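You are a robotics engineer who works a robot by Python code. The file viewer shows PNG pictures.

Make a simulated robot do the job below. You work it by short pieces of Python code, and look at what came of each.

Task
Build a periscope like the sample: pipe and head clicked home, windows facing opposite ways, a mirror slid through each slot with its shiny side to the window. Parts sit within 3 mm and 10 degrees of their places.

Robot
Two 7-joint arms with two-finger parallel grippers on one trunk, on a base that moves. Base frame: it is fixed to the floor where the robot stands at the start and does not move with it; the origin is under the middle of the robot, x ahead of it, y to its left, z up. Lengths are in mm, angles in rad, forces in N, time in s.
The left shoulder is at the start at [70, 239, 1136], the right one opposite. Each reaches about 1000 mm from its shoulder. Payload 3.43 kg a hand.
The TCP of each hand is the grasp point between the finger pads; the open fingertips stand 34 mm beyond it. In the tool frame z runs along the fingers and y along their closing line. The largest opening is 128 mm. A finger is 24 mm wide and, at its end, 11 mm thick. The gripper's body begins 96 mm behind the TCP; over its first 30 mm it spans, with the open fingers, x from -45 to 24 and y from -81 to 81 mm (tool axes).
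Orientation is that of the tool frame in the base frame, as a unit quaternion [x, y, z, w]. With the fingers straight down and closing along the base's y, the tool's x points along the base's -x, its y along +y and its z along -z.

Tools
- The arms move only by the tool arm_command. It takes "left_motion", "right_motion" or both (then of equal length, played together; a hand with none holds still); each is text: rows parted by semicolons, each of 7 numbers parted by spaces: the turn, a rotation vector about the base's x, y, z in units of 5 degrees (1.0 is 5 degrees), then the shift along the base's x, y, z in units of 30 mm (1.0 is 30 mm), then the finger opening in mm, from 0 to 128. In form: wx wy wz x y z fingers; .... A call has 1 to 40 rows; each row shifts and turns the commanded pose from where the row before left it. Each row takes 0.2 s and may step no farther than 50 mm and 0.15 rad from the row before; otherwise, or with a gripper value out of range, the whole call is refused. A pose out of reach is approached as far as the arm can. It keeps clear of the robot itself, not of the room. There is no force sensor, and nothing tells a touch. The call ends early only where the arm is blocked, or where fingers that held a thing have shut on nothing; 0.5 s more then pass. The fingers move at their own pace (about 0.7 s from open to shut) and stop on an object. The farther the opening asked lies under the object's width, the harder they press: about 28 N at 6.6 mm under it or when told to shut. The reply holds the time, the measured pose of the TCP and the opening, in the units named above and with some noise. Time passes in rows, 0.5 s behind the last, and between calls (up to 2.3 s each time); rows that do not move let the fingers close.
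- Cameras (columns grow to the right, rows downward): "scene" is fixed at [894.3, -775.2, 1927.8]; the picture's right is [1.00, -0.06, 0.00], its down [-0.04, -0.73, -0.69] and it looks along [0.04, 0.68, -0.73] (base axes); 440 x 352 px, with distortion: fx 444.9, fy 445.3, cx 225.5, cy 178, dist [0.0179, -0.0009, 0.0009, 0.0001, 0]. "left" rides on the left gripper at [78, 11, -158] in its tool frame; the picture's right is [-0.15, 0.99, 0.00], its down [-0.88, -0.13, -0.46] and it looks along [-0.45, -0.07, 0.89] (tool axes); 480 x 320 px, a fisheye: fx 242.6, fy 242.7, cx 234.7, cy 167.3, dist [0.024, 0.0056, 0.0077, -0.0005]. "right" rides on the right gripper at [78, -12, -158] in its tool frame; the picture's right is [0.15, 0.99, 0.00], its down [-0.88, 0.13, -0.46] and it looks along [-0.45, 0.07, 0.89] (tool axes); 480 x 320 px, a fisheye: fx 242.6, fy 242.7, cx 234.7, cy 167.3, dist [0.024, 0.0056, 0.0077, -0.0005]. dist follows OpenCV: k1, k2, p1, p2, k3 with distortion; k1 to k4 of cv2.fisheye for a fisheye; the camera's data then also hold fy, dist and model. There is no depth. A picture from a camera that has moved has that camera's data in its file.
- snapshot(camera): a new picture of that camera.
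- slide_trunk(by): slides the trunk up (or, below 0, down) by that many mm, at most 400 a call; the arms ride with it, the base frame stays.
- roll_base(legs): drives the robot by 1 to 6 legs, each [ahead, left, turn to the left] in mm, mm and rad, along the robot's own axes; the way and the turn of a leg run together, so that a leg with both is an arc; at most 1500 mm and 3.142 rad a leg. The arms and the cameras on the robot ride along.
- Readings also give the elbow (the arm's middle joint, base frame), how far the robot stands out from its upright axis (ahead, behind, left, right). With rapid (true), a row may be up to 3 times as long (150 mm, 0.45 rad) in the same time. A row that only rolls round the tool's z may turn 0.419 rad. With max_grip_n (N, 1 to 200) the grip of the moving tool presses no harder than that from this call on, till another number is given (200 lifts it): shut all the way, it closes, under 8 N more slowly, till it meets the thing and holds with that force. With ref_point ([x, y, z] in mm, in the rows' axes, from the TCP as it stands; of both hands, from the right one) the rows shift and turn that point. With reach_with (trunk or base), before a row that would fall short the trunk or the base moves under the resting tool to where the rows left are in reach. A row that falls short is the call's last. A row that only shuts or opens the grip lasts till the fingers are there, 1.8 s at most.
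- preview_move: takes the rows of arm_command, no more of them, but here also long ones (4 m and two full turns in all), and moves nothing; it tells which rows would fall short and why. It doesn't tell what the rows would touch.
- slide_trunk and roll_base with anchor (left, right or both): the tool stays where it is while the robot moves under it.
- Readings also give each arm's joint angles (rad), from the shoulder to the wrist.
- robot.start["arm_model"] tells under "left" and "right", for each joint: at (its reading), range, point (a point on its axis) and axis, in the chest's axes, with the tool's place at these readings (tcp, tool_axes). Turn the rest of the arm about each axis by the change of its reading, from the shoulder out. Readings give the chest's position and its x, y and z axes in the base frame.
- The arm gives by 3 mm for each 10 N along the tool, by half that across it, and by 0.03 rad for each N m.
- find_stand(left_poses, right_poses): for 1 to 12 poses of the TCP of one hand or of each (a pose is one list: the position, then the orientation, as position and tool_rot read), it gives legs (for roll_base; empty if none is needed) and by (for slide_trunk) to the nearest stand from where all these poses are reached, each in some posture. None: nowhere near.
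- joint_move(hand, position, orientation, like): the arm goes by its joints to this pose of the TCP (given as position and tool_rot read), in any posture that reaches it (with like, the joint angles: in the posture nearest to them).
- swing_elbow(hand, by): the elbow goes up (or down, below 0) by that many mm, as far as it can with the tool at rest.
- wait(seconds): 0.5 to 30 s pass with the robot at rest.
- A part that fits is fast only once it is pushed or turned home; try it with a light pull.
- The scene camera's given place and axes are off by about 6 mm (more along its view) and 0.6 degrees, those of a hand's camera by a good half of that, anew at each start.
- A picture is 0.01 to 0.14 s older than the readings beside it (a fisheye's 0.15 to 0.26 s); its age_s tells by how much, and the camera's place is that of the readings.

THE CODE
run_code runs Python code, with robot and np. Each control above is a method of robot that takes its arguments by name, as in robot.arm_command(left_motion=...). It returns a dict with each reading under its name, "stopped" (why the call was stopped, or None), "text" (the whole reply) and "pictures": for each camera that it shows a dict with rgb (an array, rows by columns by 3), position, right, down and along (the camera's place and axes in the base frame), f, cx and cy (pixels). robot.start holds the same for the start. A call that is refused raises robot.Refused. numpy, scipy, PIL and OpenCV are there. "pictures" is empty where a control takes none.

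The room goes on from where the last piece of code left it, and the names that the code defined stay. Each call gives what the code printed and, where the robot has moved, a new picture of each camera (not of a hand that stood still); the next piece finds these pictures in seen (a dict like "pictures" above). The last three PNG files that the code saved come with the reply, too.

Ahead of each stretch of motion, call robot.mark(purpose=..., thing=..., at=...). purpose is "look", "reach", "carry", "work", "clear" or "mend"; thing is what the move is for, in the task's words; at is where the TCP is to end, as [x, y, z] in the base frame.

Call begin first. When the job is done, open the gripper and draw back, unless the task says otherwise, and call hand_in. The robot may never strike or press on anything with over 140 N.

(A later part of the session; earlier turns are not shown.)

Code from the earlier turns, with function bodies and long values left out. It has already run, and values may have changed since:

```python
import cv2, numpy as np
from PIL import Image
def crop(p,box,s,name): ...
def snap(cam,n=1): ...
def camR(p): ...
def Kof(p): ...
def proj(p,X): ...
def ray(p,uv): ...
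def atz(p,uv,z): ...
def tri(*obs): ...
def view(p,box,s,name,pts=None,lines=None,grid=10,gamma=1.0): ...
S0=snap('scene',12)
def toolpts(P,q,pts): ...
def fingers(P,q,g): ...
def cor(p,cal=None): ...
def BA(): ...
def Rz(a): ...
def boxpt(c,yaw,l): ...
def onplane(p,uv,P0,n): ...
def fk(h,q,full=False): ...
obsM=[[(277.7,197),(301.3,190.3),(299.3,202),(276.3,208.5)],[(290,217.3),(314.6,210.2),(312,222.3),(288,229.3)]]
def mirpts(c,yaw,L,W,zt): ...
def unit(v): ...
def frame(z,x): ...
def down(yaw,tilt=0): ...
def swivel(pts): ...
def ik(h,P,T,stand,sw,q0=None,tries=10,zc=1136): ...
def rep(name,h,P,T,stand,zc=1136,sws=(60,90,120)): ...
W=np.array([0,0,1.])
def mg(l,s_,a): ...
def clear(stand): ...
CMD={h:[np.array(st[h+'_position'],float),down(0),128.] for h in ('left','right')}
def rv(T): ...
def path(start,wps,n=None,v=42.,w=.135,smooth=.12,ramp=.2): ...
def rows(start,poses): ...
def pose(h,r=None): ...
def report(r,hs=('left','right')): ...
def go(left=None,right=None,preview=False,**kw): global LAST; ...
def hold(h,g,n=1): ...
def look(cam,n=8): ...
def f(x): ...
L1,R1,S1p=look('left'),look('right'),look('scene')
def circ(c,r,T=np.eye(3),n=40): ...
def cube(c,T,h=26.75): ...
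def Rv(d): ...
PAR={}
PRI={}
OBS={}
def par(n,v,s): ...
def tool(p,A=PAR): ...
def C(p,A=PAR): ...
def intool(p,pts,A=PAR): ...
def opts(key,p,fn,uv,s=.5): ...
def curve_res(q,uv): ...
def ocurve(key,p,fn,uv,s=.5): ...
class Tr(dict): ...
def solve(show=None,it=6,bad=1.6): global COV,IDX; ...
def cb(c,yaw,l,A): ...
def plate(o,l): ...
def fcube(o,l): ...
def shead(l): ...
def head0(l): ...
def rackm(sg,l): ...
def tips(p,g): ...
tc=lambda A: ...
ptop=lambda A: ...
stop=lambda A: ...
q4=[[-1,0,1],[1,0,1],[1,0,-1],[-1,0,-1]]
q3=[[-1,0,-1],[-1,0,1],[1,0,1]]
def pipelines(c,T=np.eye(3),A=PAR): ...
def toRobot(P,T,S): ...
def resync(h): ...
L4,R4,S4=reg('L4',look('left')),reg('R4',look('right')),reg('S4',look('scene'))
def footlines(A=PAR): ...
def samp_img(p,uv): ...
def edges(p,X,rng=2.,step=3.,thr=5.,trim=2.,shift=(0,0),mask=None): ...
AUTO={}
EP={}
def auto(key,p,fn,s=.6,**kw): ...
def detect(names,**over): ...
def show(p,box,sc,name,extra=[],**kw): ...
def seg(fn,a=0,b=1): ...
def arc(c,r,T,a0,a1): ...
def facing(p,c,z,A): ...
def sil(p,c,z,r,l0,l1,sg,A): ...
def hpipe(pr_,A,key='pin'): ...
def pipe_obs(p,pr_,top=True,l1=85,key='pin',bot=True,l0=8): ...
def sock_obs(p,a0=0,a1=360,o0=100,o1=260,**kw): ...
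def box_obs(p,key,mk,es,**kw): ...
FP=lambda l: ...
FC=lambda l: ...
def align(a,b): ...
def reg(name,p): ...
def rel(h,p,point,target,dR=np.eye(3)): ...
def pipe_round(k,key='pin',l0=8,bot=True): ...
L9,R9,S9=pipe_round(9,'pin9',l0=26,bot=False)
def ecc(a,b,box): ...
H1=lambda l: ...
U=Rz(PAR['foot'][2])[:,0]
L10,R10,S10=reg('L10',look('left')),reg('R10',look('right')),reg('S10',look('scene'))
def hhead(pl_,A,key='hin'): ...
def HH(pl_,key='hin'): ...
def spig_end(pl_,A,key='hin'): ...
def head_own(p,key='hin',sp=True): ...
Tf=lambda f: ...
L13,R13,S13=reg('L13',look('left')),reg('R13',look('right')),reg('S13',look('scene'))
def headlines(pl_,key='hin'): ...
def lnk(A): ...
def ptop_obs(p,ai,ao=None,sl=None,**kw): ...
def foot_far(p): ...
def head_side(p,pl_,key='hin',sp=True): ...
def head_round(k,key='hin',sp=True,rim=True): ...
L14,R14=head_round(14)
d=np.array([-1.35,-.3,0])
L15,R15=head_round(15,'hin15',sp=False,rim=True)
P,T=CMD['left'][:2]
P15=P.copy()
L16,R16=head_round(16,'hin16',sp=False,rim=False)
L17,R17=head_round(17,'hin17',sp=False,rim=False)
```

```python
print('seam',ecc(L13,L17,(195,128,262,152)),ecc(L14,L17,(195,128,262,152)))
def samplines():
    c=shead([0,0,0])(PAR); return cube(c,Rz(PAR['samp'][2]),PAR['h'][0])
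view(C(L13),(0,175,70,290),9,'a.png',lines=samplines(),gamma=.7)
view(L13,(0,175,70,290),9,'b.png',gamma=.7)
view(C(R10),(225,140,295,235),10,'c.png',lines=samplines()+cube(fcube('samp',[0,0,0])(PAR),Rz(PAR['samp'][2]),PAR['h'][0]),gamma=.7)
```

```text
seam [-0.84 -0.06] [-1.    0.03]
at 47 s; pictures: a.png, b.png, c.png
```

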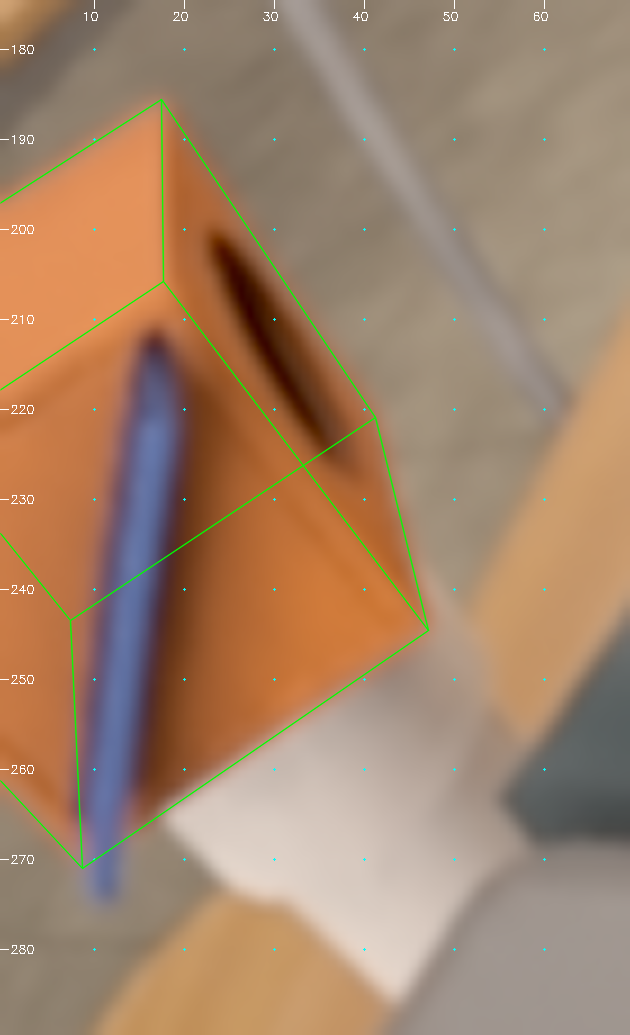

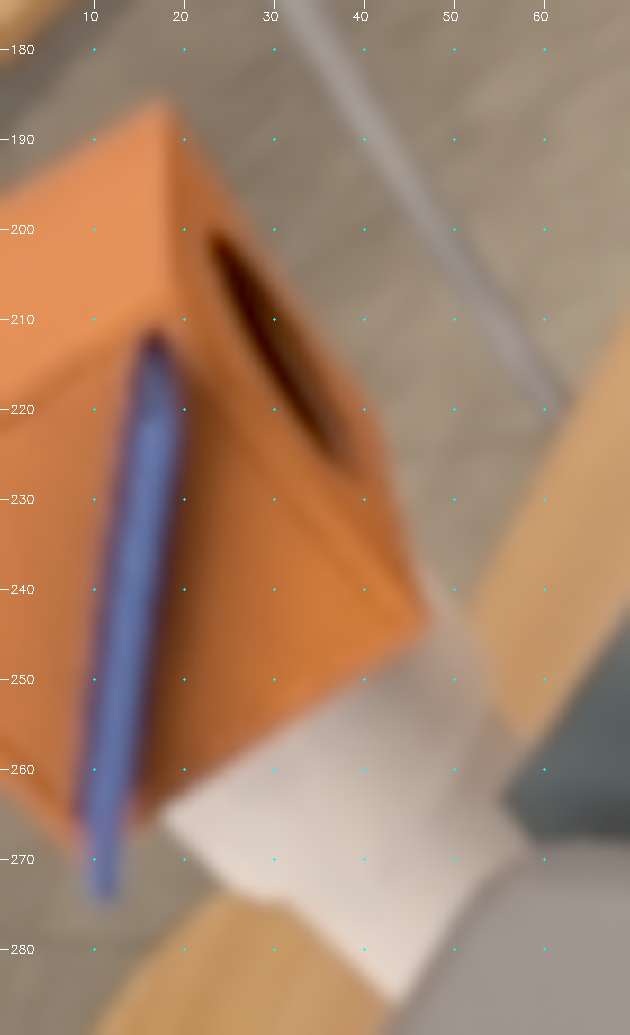

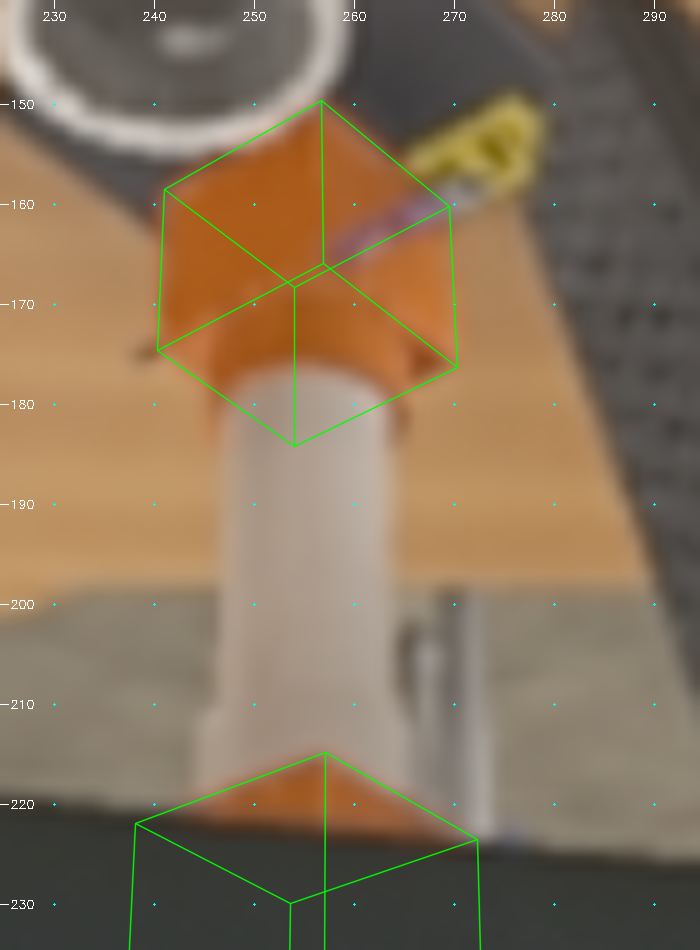

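```python
T=CMD['left'][1]; P=P15+[0,.3,-11.6]
pit=np.radians(23); To=frame(U*np.cos(pit)-W*np.sin(pit),W)
robot.mark(purpose='clear',thing='head',at=[788,16,1008])
pl=[(P,T,0),(P,T,75),(P,T,95),(P,T,100)]; pl+=path(pl[-1],[(P-U*65,T,115),([790,15,1008],To,128)],n=8)
go(left=pl,preview=True)
r=go(left=pl)
L18,R18,S18=reg('L18',look('left')),reg('R18',look('right',16)),reg('S18',look('scene'))
view(R18,(205,50,285,200),7,'a.png',gamma=.7)
view(R18,(85,45,170,125),11,'b.png',gamma=.8)
view(R9,(25,20,130,125),10,'c.png',gamma=.8)
```

```text
12 rows: every row is in reach
t 49.7 stopped None
left [ 787.9   16.1 1005.3] err [-2.1  1.1 -2.7] rot err deg [-0.2   0.02  0.03] gap 126.5 q [1.014, 0.485, -1.049, 2.375, -2.433, 1.089, 0.627] elb [295.4, 109.4, 942.2]
at 50 s; pictures: scene, left, a.png, b.png, c.png
```

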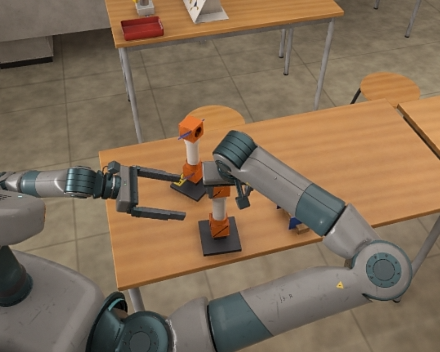

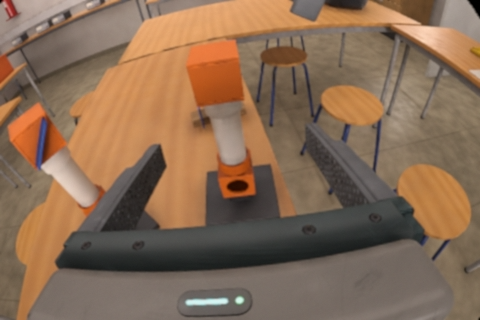

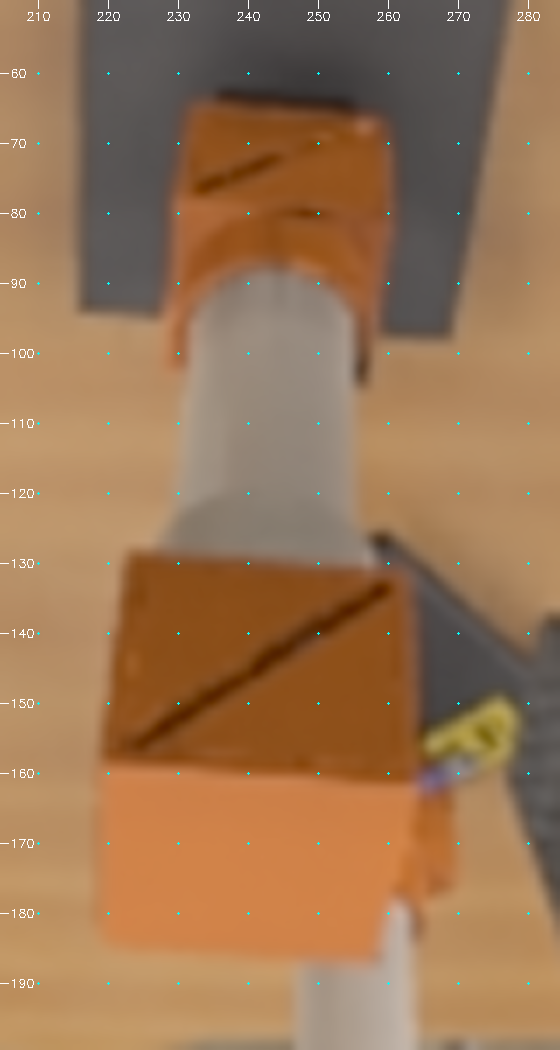

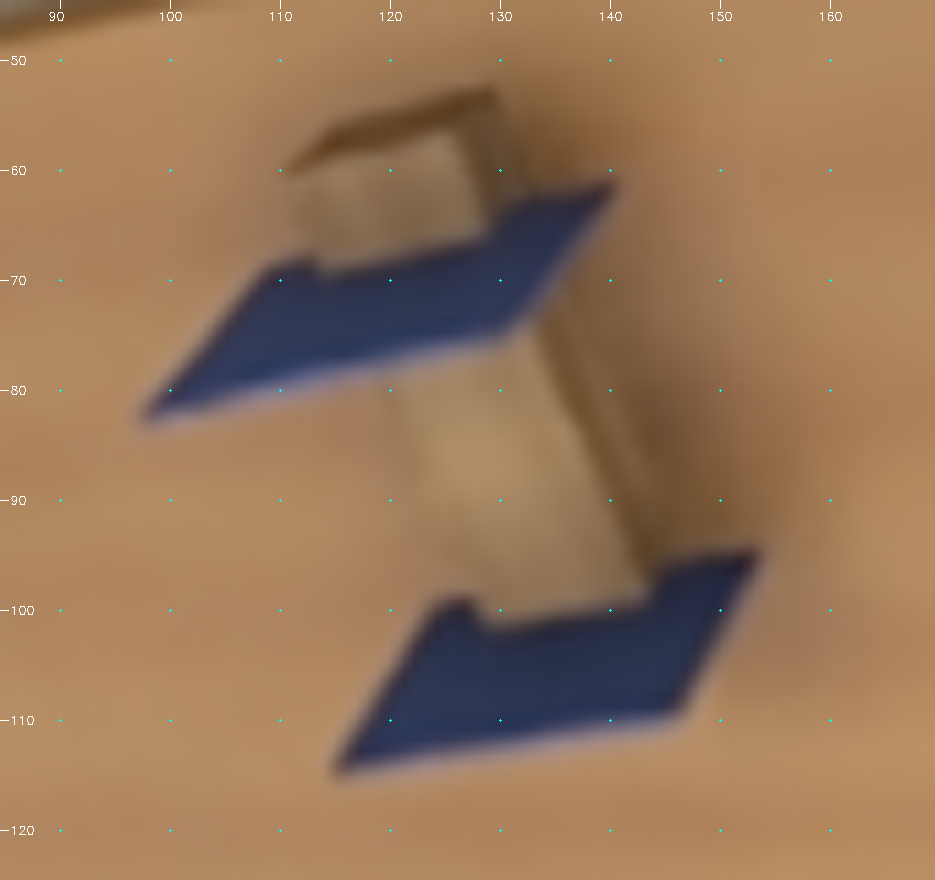

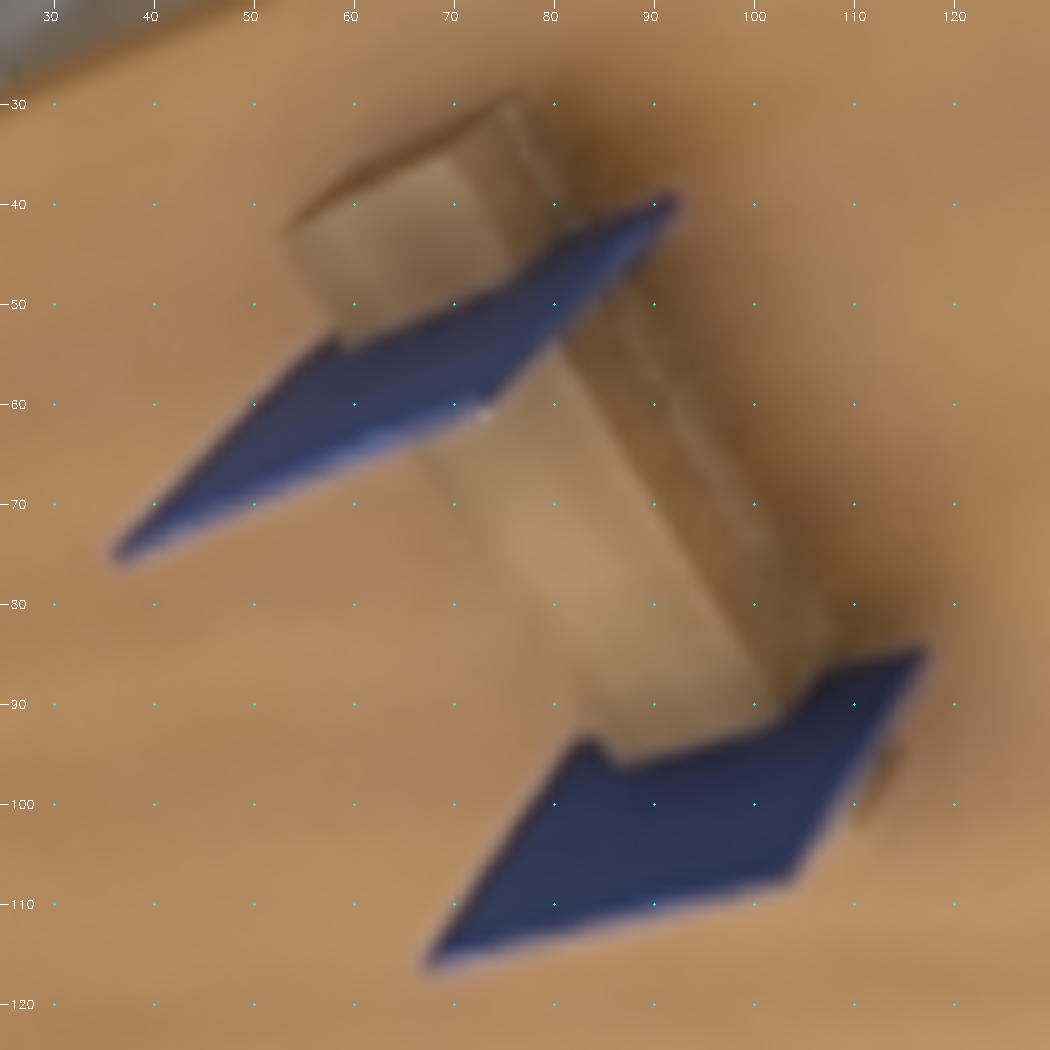

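```python
c,T=hhead(L17,PAR,'hin17')
par('hd',np.r_[c,0,0,6.55],[2,2,2,.4,.4,.3])
def hdpose(A): x=A['hd']; return x[:3],Rv([x[3],x[4],0])@Rz(x[5])
def ftpose(A): return fcube('foot',[0,0,0])(A),Rz(A['foot'][2])
def HD(l):
    def f(A):
        c,T=hdpose(A); return c+(np.array(l,float)*A['h'][0])@T.T
    return f
OBS['link2']=lambda A:(A['hd'][:3]-hhead(L17,A,'hin17')[0])/.3
for k in [k for k in OBS if k.split(':')[0] in('L13','L14','L15','L16','L17') and k.endswith(('hh0','hh1'))]: del OBS[k]; del AUTO[k]
foot_far(R18)
box_obs(R18,'hd',HD,[([1,-1,1],[-1,-1,1]),([1,-1,1],[1,1,1]),([1,1,1],[-1,1,1]),([1,-1,-1],[-1,-1,-1]),([1,-1,-1],[1,-1,1]),([-1,-1,-1],[-1,-1,1],0,.7)])
box_obs(L18,'hd',HD,[([1,1,1],[1,-1,1]),([1,1,1],[-1,1,1]),([1,-1,1],[-1,-1,1]),([-1,1,1],[-1,1,-1]),([-1,-1,1],[-1,-1,-1]),([-1,1,-1],[-1,-1,-1])])
def foot_left(p):
    box_obs(p,'fp',FP,[([1,1,1],[-1,1,1],0,.9),([1,-1,1],[-1,-1,1],0,.9),([1,1,1],[1,-1,1],0,.15),([1,1,1],[1,-1,1],.75,1)])
    box_obs(p,'fc',FC,[([-1,1,-1],[-1,-1,-1]),([-1,1,-1],[-1,1,1]),([-1,-1,-1],[-1,-1,1])])
foot_left(L18)
box_obs(L18,'sh',shead,[([1,1,1],[1,1,-1]),([1,1,1],[-1,1,1]),([-1,1,1],[-1,-1,1]),([-1,-1,1],[-1,-1,-1]),([1,1,-1],[1,-1,-1]),([1,-1,-1],[-1,-1,-1],0,.7)])
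box_obs(L13,'sh',shead,[([1,1,1],[1,1,-1]),([1,1,1],[-1,1,1],0,.4),([1,1,1],[1,-1,1]),([1,1,-1],[1,-1,-1]),([1,-1,-1],[-1,-1,-1],0,.7)])
# mirrors in the rack, each with its own pose
for nm,sg in (('mA',1),('mB',-1)): par(nm,np.r_[rackm(sg,[0,0,0])(PAR)[:2],PAR['rack'][2],0],[5,5,1,2])
par('mz',5,5)
def rmpose(nm): return lambda A:(np.r_[A[nm][:2],A['zt'][0]+A['mz'][0]+A['mir'][1]/2],Rz(A[nm][2])@Rv([A[nm][3],0,0]))
def MK(pf):
    def mk(l):
        def f(A):
            c,T=pf(A); return c+(np.array(l,float)*A['mir'][[0,2,1]]/2)@T.T
        return f
    return mk
for nm,o,o1 in (('mA',obsM[0],[(70.7,160),(61.5,179.5),(67.3,194.8)]),('mB',obsM[1],[(40.3,149),(29.3,168.7),(38.7,185.5)])):
    mk=MK(rmpose(nm)); opts(nm,S0,mk(q4),o,.4); opts(nm,R1,mk(q3),o1,.8)
    for p in (R4,R9,R18):
        box_obs(p,nm,mk,[([-1,1,1],[1,1,1]),([-1,1,1],[-1,1,-1]),([1,-1,1],[1,-1,-1],0,.8),([-1,-1,-1],[1,-1,-1],0,.25)])
ns=['R18','L18','R4','R9']
detect(ns+['L13'],rng=2); solve([],it=2); detect(ns+['L13'],rng=1.2); solve(['hd','foot','zt','zf','zh','h','mir','mA','mB','mz','cal_right','cal_left'],it=3)
print('head top',PAR['hd'][2]+PAR['h'],'sample',PAR['zt']+PAR['zh'])
def rectify(p,pf,face=-1,r=32,res=.1):
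    c,T=pf(PAR); g=np.arange(-r,r+1e-6,res); uu,ww=np.meshgrid(g,-g)
    X=c+np.stack([uu,np.full_like(uu,face*PAR['h'][0]),ww],-1)@T.T
    return samp_img(p,proj(C(p),X.reshape(-1,3)).reshape(*uu.shape,2))
def slotprof(p,pf,ss,nn):
    c,T=pf(PAR); s_=unit(T[:,0]+T[:,2]); n_=unit(T[:,2]-T[:,0]); S_,N_=np.meshgrid(ss,nn,indexing='ij')
    X=c-T[:,1]*PAR['h'][0]+S_[...,None]*s_+N_[...,None]*n_
    return samp_img(p,proj(C(p),X.reshape(-1,3)).reshape(*S_.shape,2))@[.3,.59,.11]
ims=[rectify(R18,hdpose,res=.16),rectify(R9,ftpose,res=.16),rectify(S0,ftpose,res=.16)]
im=(255*(np.clip(np.concatenate(ims,1),0,255)/255)**.7).astype(np.uint8).copy()
for k in range(3):
    o=k*401+200; hh=int(PAR['h'][0]/.16); cv2.rectangle(im,(o-hh,200-hh),(o+hh,200+hh),(0,255,0),1)
    for s_ in (-30,0,30): cv2.drawMarker(im,(int(o+s_*.707/.16),int(200-s_*.707/.16)),(0,255,255),cv2.MARKER_CROSS,8,1)
Image.fromarray(im).save('a.png')
nn=np.arange(-6,6.1,1.)
for p,pf in ((R18,hdpose),(R9,ftpose),(S0,ftpose)):
    for a,b in ((-26,-9),(-9,9),(9,26)): print(p['name'],a,b,slotprof(p,pf,np.arange(a,b,.5),nn).mean(0).round())
show(R18,(85,30,295,200),5,'b.png'); show(L18,(0,30,300,235),4,'c.png')
```

```text
rms 0.4309545375576855
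  bad L18:hd1 [ 3.37 -1.43 -1.73 -1.2  -1.51 -1.14]
  bad L18:hd5 [ 1.73 -4.31  1.87  1.88  1.89]
  bad L18:fc0 [-4.21]
  bad R4:mB1 [ 0.95  0.89  0.82  1.2  -2.33 -3.4  -2.45  1.1 ]
cal_left [ 2.27  2.17 -3.91  0.06 -0.1  -0.49] +- [0.2  0.36 0.32 0.08 0.06 0.06]
cal_right [-0.59  3.65  0.5   0.09  0.4   0.42] +- [0.25 0.3  0.43 0.06 0.06 0.06]
zt [761.54] +- [0.46]
foot [921.53  43.89   6.32] +- [0.26 0.29 0.09]
h [26.84] +- [0.04]
zf [39.48] +- [0.3]
zh [278.14] +- [0.55]
mir [85.19 58.79  1.81] +- [0.79 1.03 0.39]
hd [ 921.8    43.24 1013.78    0.03   -0.47    6.42] +- [0.32 0.34 0.38 0.26 0.3  0.24]
mA [1158.98  156.7    17.95    0.14] +- [0.69 0.76 0.35 0.6 ]
mB [1185.87   71.32   17.28   -0.29] +- [0.74 0.65 0.3  0.49]
mz [3.71] +- [1.05]
rms 0.38752179487571664
head top [1040.61] sample [1039.68]
R18 -26 -9 [60. 60. 60. 56. 48. 38. 30. 30. 40. 54. 62. 64. 63.]
R18 -9 9 [61. 61. 61. 58. 50. 39. 30. 31. 42. 56. 62. 64. 64.]
R18 9 26 [62. 63. 63. 62. 55. 43. 31. 29. 41. 55. 62. 64. 63.]
R9 -26 -9 [57. 57. 56. 54. 48. 40. 35. 35. 43. 52. 60. 64. 64.]
R9 -9 9 [65. 65. 65. 62. 56. 48. 43. 43. 49. 56. 61. 64. 64.]
R9 9 26 [64. 64. 64. 63. 60. 54. 49. 48. 52. 56. 60. 61. 62.]
S0 -26 -9 [85. 82. 77. 69. 61. 55. 52. 54. 59. 66. 74. 80. 84.]
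S0 -9 9 [90. 87. 81. 72. 63. 55. 52. 55. 63. 72. 81. 87. 90.]
S0 9 26 [92. 87. 79. 70. 60. 53. 52. 55. 62. 71. 80. 86. 90.]
at 50 s; pictures: a.png, b.png, c.png
```

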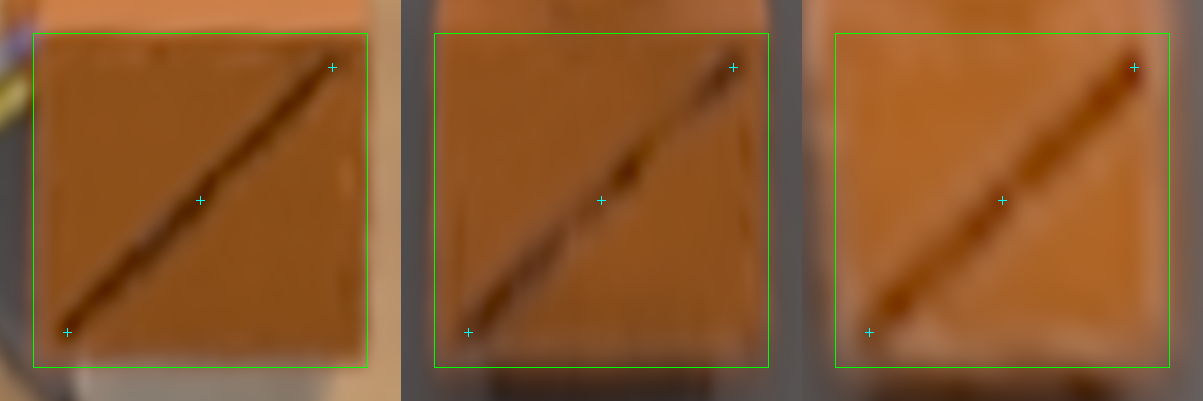

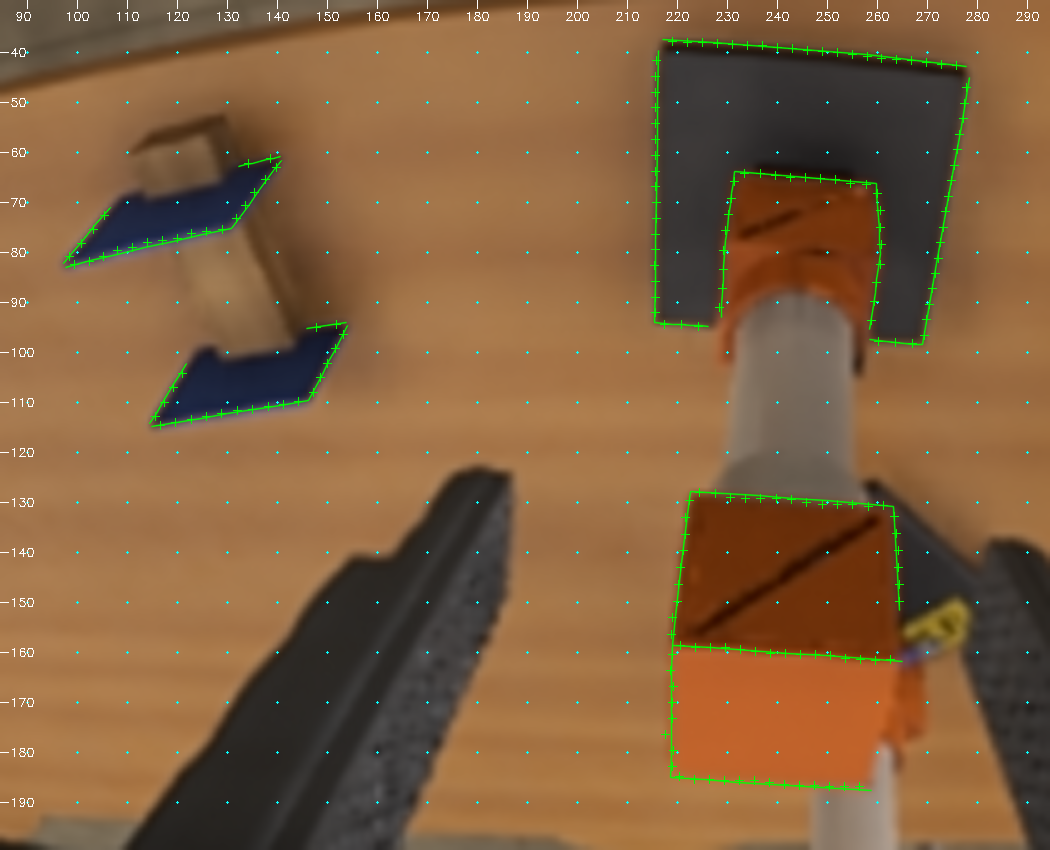

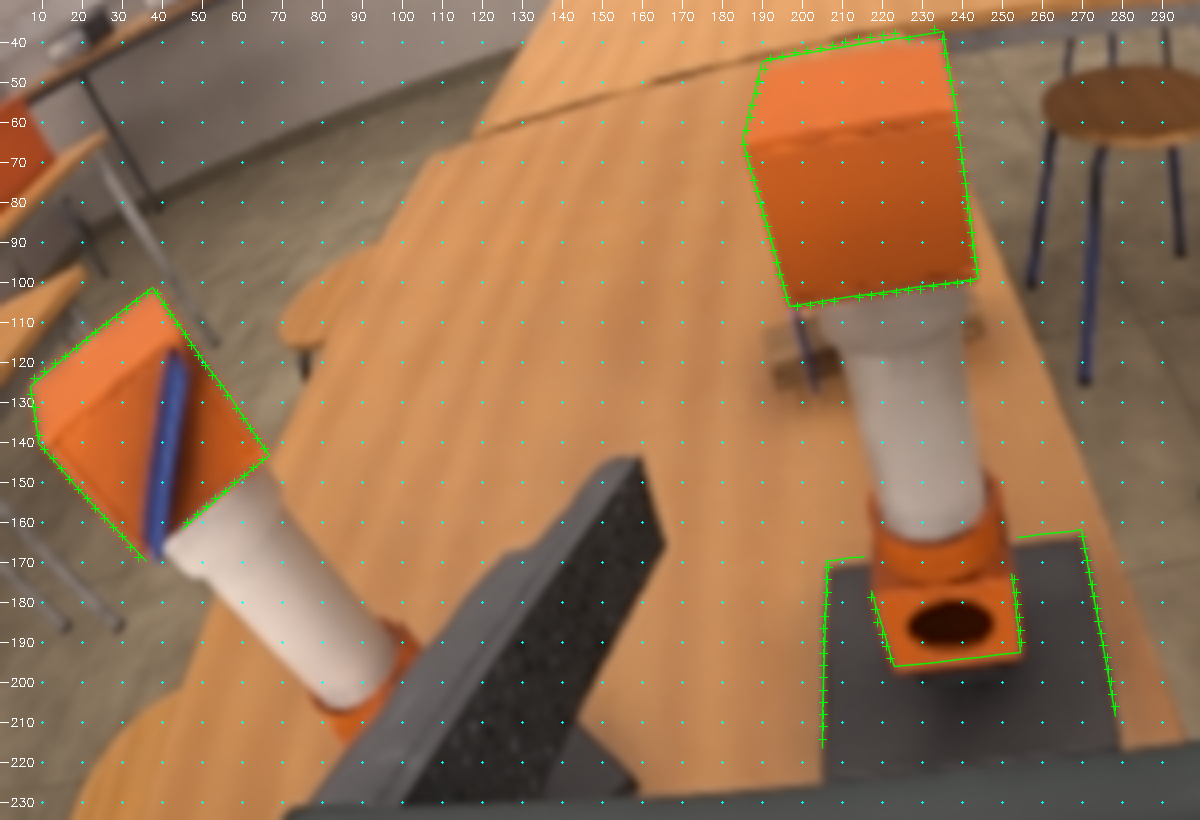

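```python
def mgrasp(nm,sg,a,depth=13,s0=-12):
    c,T=rmpose(nm)(PAR); l=sg*T[:,0]; s_=T[:,2]; Tt=mg(l,s_,a)
    return c+l*(depth-PAR['mir'][0]/2)+s_*s0-34*Tt[:,2]-12*Tt[:,0],Tt
PAR['mB'][3]=0
Pg,Tg=mgrasp('mB',-1,82); print(Pg)
pr=path(CMD['right'],[([1170,35,980],down(35,0),45),(Pg+[0,0,56],Tg,34)],n=15,smooth=.2)
go(right=pr+path(pr[-1],[(Pg,Tg,30)]),preview=True)
robot.mark(purpose='reach',thing='mirror for the head',at=Pg.tolist())
r=go(right=pr)
R19,L19,S19=reg('R19',look('right')),reg('L19',look('left')),reg('S19',look('scene',12))
def mlines(pf):
    mk=MK(pf); return [mk([[-1,y,-1],[1,y,-1],[1,y,1],[-1,y,1],[-1,y,-1]])(PAR) for y in (-1,1)]
view(C(R19),(180,20,340,170),7,'a.png',lines=mlines(rmpose('mB'))+mlines(rmpose('mA')))
view(R19,(195,20,275,170),7,'b.png')
```

```text
[1229.99   85.04  814.65]
17 rows: every row is in reach
t 53.8 stopped None
right [1226.9   84.9  873.4] err [-3.09 -0.14  2.75] rot err deg [-0.08  0.11  0.02] gap 35.7 q [1.557, 0.702, -1.63, 0.819, -1.414, 1.585, -2.145] elb [1136.8, -223.4, 1130.6]
at 54 s; pictures: scene, right, a.png, b.png
```

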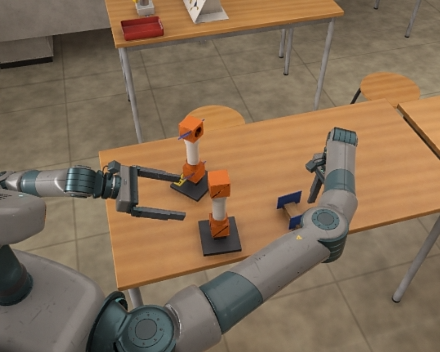

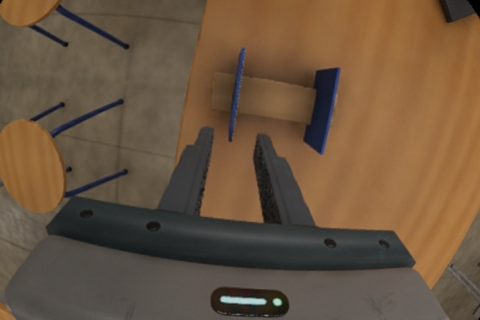

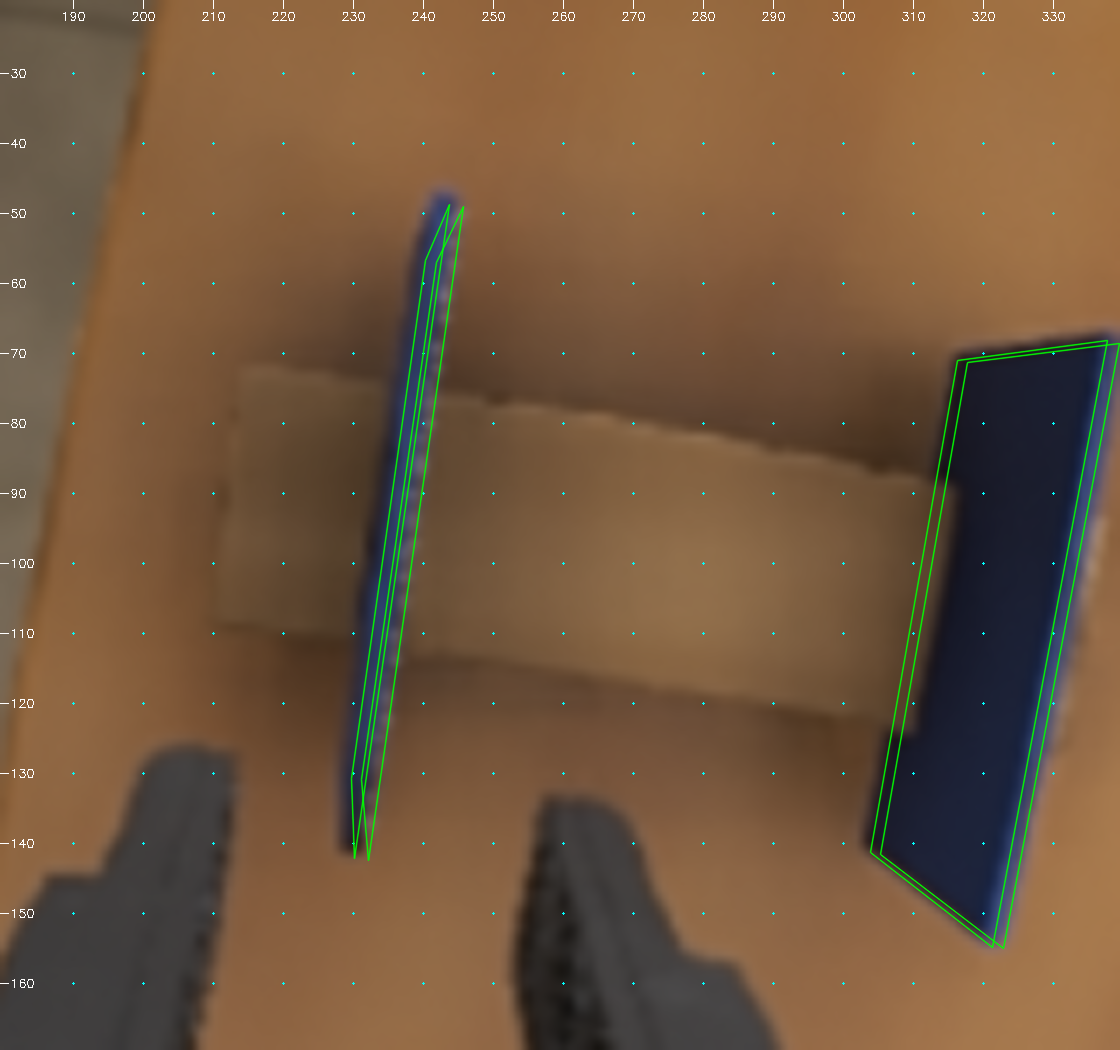

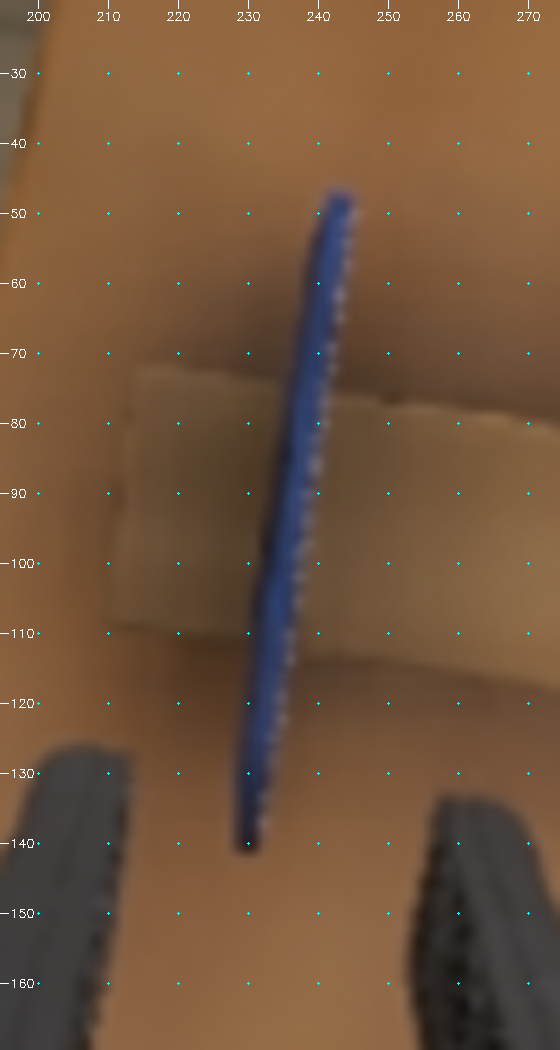

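```python
PRI['mir']=(np.array([85.5,60,3.]),np.array([10,10,.1]))
for k in [k for k in OBS if k.split(':')[0] in('R4','R9','R18') and k[-3:] in('mA0','mB0','mA1','mB1')]:
    key,p,fn,s,kw=AUTO[k]; AUTO[k]=(key,p,fn,1.3,kw); ocurve(key,p,fn,EP[k],1.8)
mkB,mkA=MK(rmpose('mB')),MK(rmpose('mA'))
opts('mB',R19,mkB([[-1,0,1],[1,0,1]]),[(243.3,46.6),(230.2,141.6)],.4)
ocurve('mBb',R19,seg(mkB([[-1,-1,-1],[1,-1,-1]])),[(238.1,58),(236.2,70),(229.2,118),(228,128)],.5)
opts('mA',R19,mkA([[-1,-1,-1],[1,-1,-1],[1,0,1],[-1,0,1]]),[(315.2,69.8),(302.8,140.7),(321.8,155),(338.3,66.7)],.6)
opts('tips',R19,lambda A:tips(R19,35.7)(A)[[0,2,3]],[(213.5,126.8),(257,133),(252.7,157)],.6)
box_obs(R19,'fp',FP,[([1,1,0],[1,-1,0],0,.25)])
box_obs(S19,'hd',HD,[([1,-1,1],[-1,-1,1]),([1,-1,1],[1,1,1]),([1,-1,-1],[-1,-1,-1]),([1,-1,-1],[1,-1,1]),([-1,-1,-1],[-1,-1,1]),([-1,-1,1],[-1,1,1])],s=.4,step=2,rng=1.)
box_obs(S19,'sh',shead,[([1,-1,1],[-1,-1,1],.3,1),([1,-1,-1],[1,1,-1]),([1,-1,-1],[-1,-1,-1],0,.6),([-1,-1,1],[-1,1,1],0,.6),([-1,-1,1],[-1,-1,-1],0,.7)],s=.4,step=2,rng=1.)
solve([],it=2); detect(['R19','S19'],rng=1.1); solve(['hd','zt','zh','mir','mA','mB','mz','cal_right','n_R19'],it=3)
print('head top',PAR['hd'][2]+PAR['h'],'sample',PAR['zt']+PAR['zh'], 'tool-cmd',tool(R19)[0]-R19['cmd'][0])
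show(S19,(165,105,250,260),7,'a.png')
view(C(R19),(180,20,345,170),6,'b.png',lines=mlines(rmpose('mB'))+mlines(rmpose('mA')))
```

```text
rms 0.38723384001898964
cal_right [-0.44  3.82  0.59  0.1   0.36  0.46] +- [0.23 0.28 0.42 0.06 0.06 0.06]
zt [761.7] +- [0.44]
zh [278.28] +- [0.52]
mir [85.61 58.78  2.93] +- [0.47 0.98 0.1 ]
hd [ 921.83   43.12 1013.82    0.15   -0.4     6.42] +- [0.29 0.32 0.37 0.25 0.29 0.23]
mA [1158.7   156.36   18.17    0.24] +- [0.53 0.62 0.3  0.58]
mB [1185.25   70.66   17.59   -0.31] +- [0.54 0.51 0.22 0.32]
mz [4.59] +- [0.98]
n_R19 [-0.08  0.99 -0.43  0.03 -0.    0.02] +- [0.54 0.51 0.68 0.09 0.09 0.09]
rms 0.3947831060245703
head top [1040.65] sample [1039.98] tool-cmd [-2.56  1.77  2.14]
at 54 s; pictures: a.png, b.png
```

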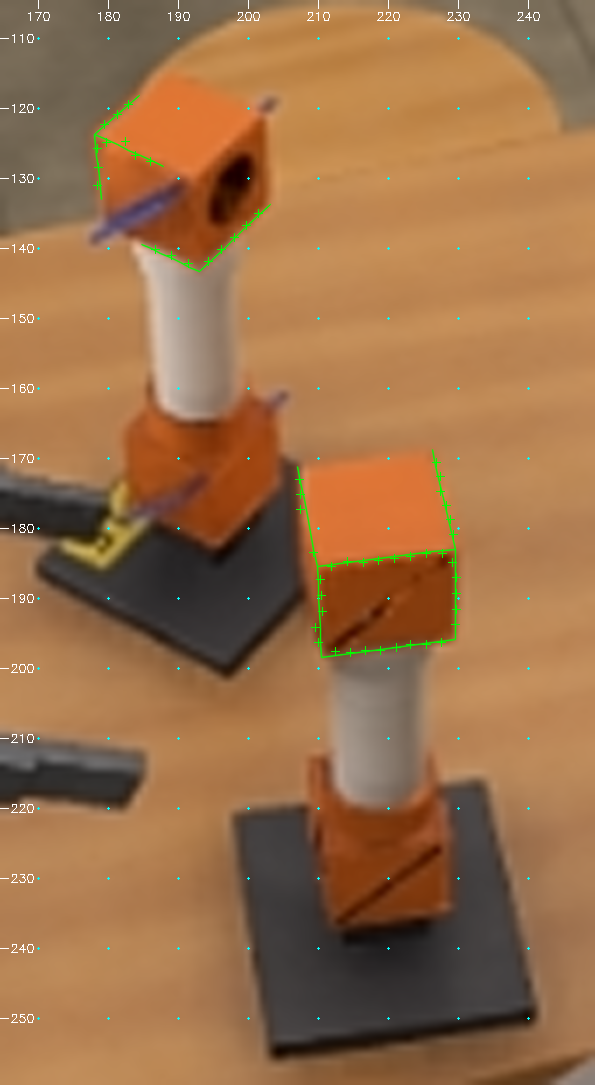

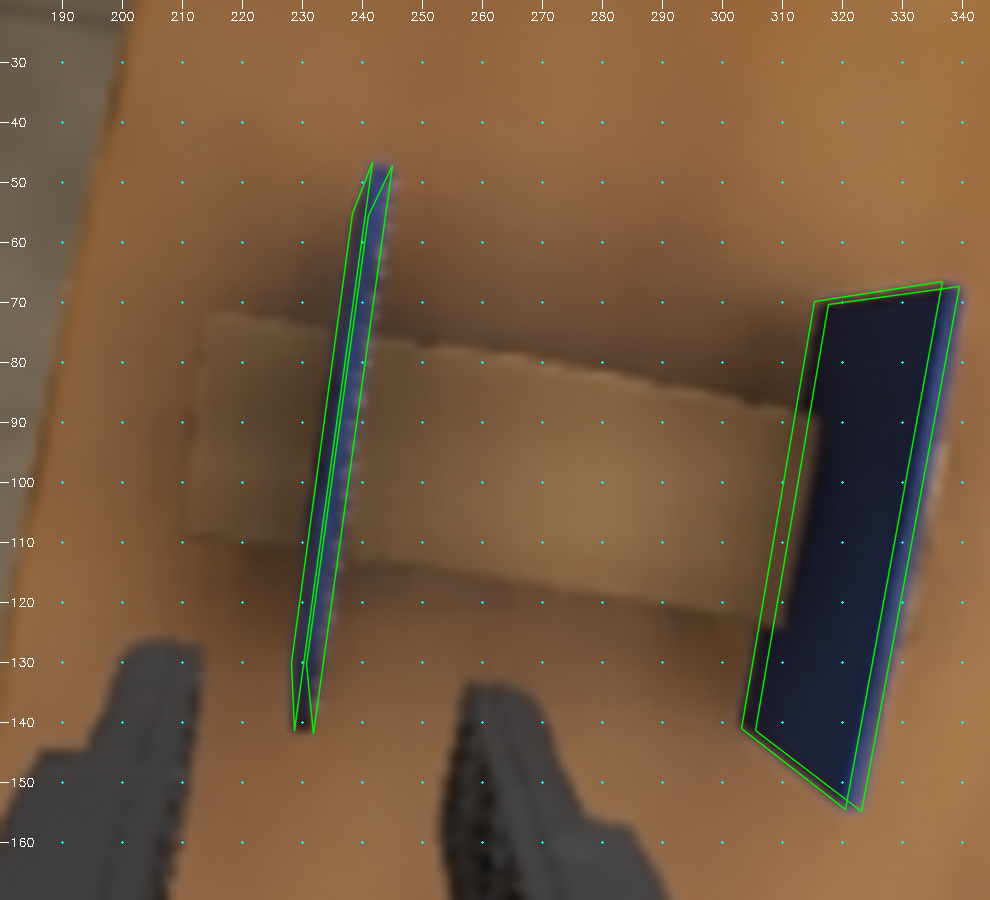

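```python
def slotpose(pf):
    def f(A):
        c,T=pf(A); return c,frame(T[:,0]+T[:,2],T[:,1])
    return f
sfp=lambda A:(fcube('samp',[0,0,0])(A),Rz(A['samp'][2])); shp=lambda A:(shead([0,0,0])(A),Rz(A['samp'][2]))
ml=mlines(slotpose(sfp))+mlines(slotpose(shp))
view(C(L1),(350,105,440,200),9,'a.png',lines=ml,gamma=.7)
view(C(R1),(120,110,200,190),9,'b.png',lines=ml,gamma=.7)
view(C(S0),(165,105,215,190),10,'c.png',lines=ml,gamma=.7)
```

```text
at 54 s; pictures: a.png, b.png, c.png
```

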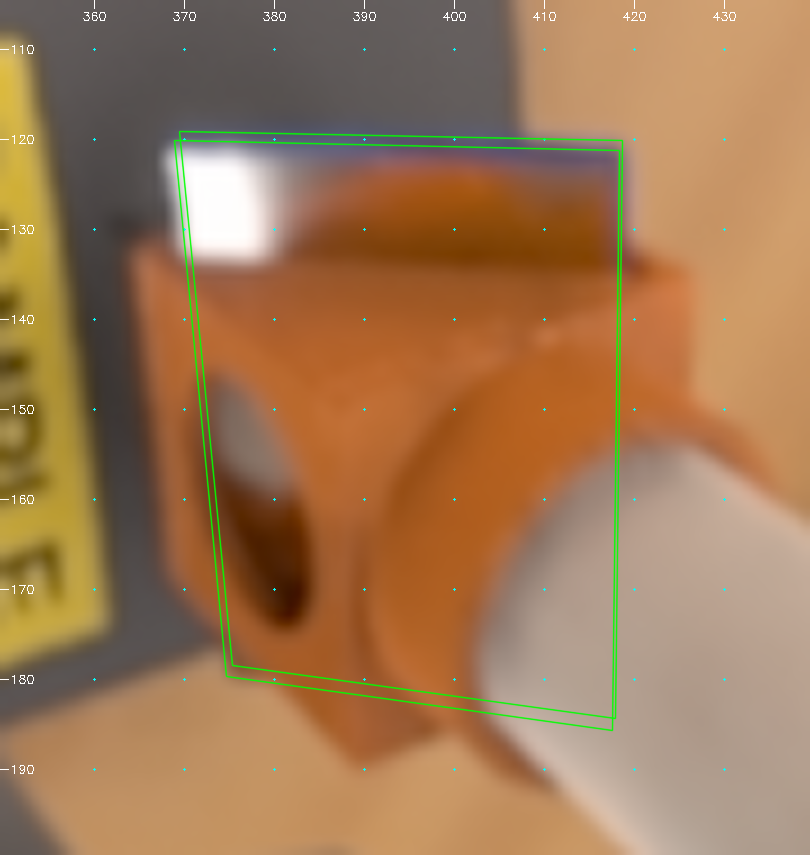

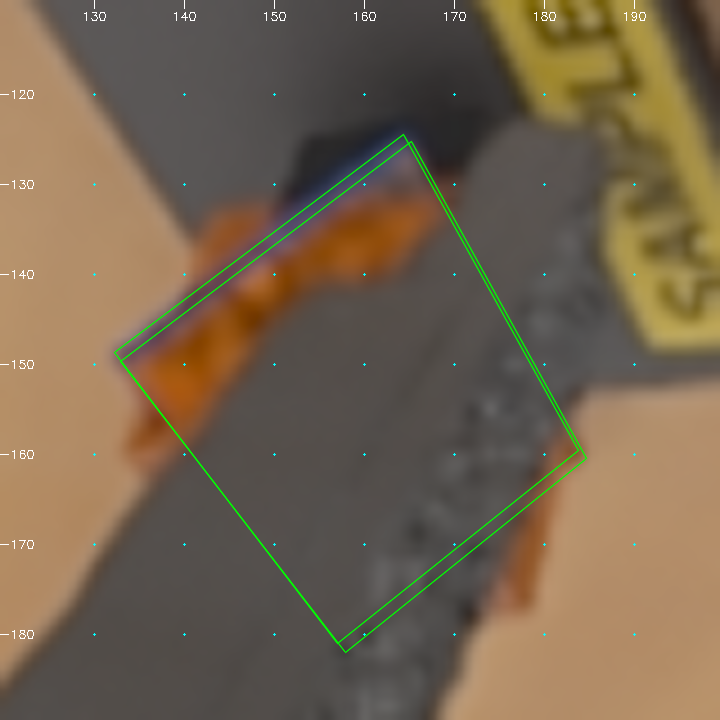

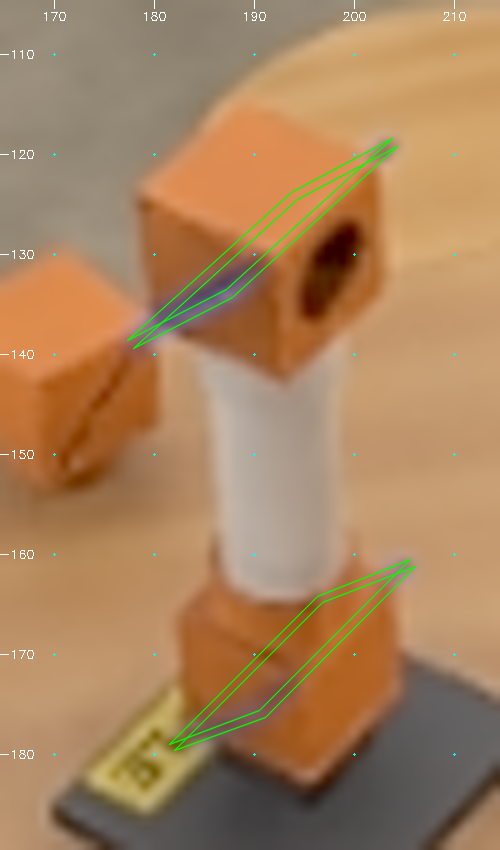

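```python
Pg,Tg=mgrasp('mB',-1,82)
P,T=tool(R19); Pn,Tn=rel('right',R19,P,Pg,Tg@T.T)
robot.mark(purpose='reach',thing='mirror for the head',at=Pg.tolist())
r=go(right=path(CMD['right'],[(Pn,Tn,20)],n=5))
R20=reg('R20',look('right'))
view(C(R20),(185,25,385,215),5,'a.png',lines=mlines(rmpose('mB'))+mlines(rmpose('mA')))
view(R20,(200,25,280,215),6,'b.png')
```

```text
t 55.5 stopped None
right [1230.1   84.6  814.6] err [-1.93  1.57  1.06] rot err deg [0.   0.03 0.09] gap 21.7 q [1.47, 0.681, -1.63, 0.778, -1.428, 1.506, -2.18] elb [1130.9, -219.2, 1101.1]
at 55 s; pictures: scene, right, a.png, b.png
```

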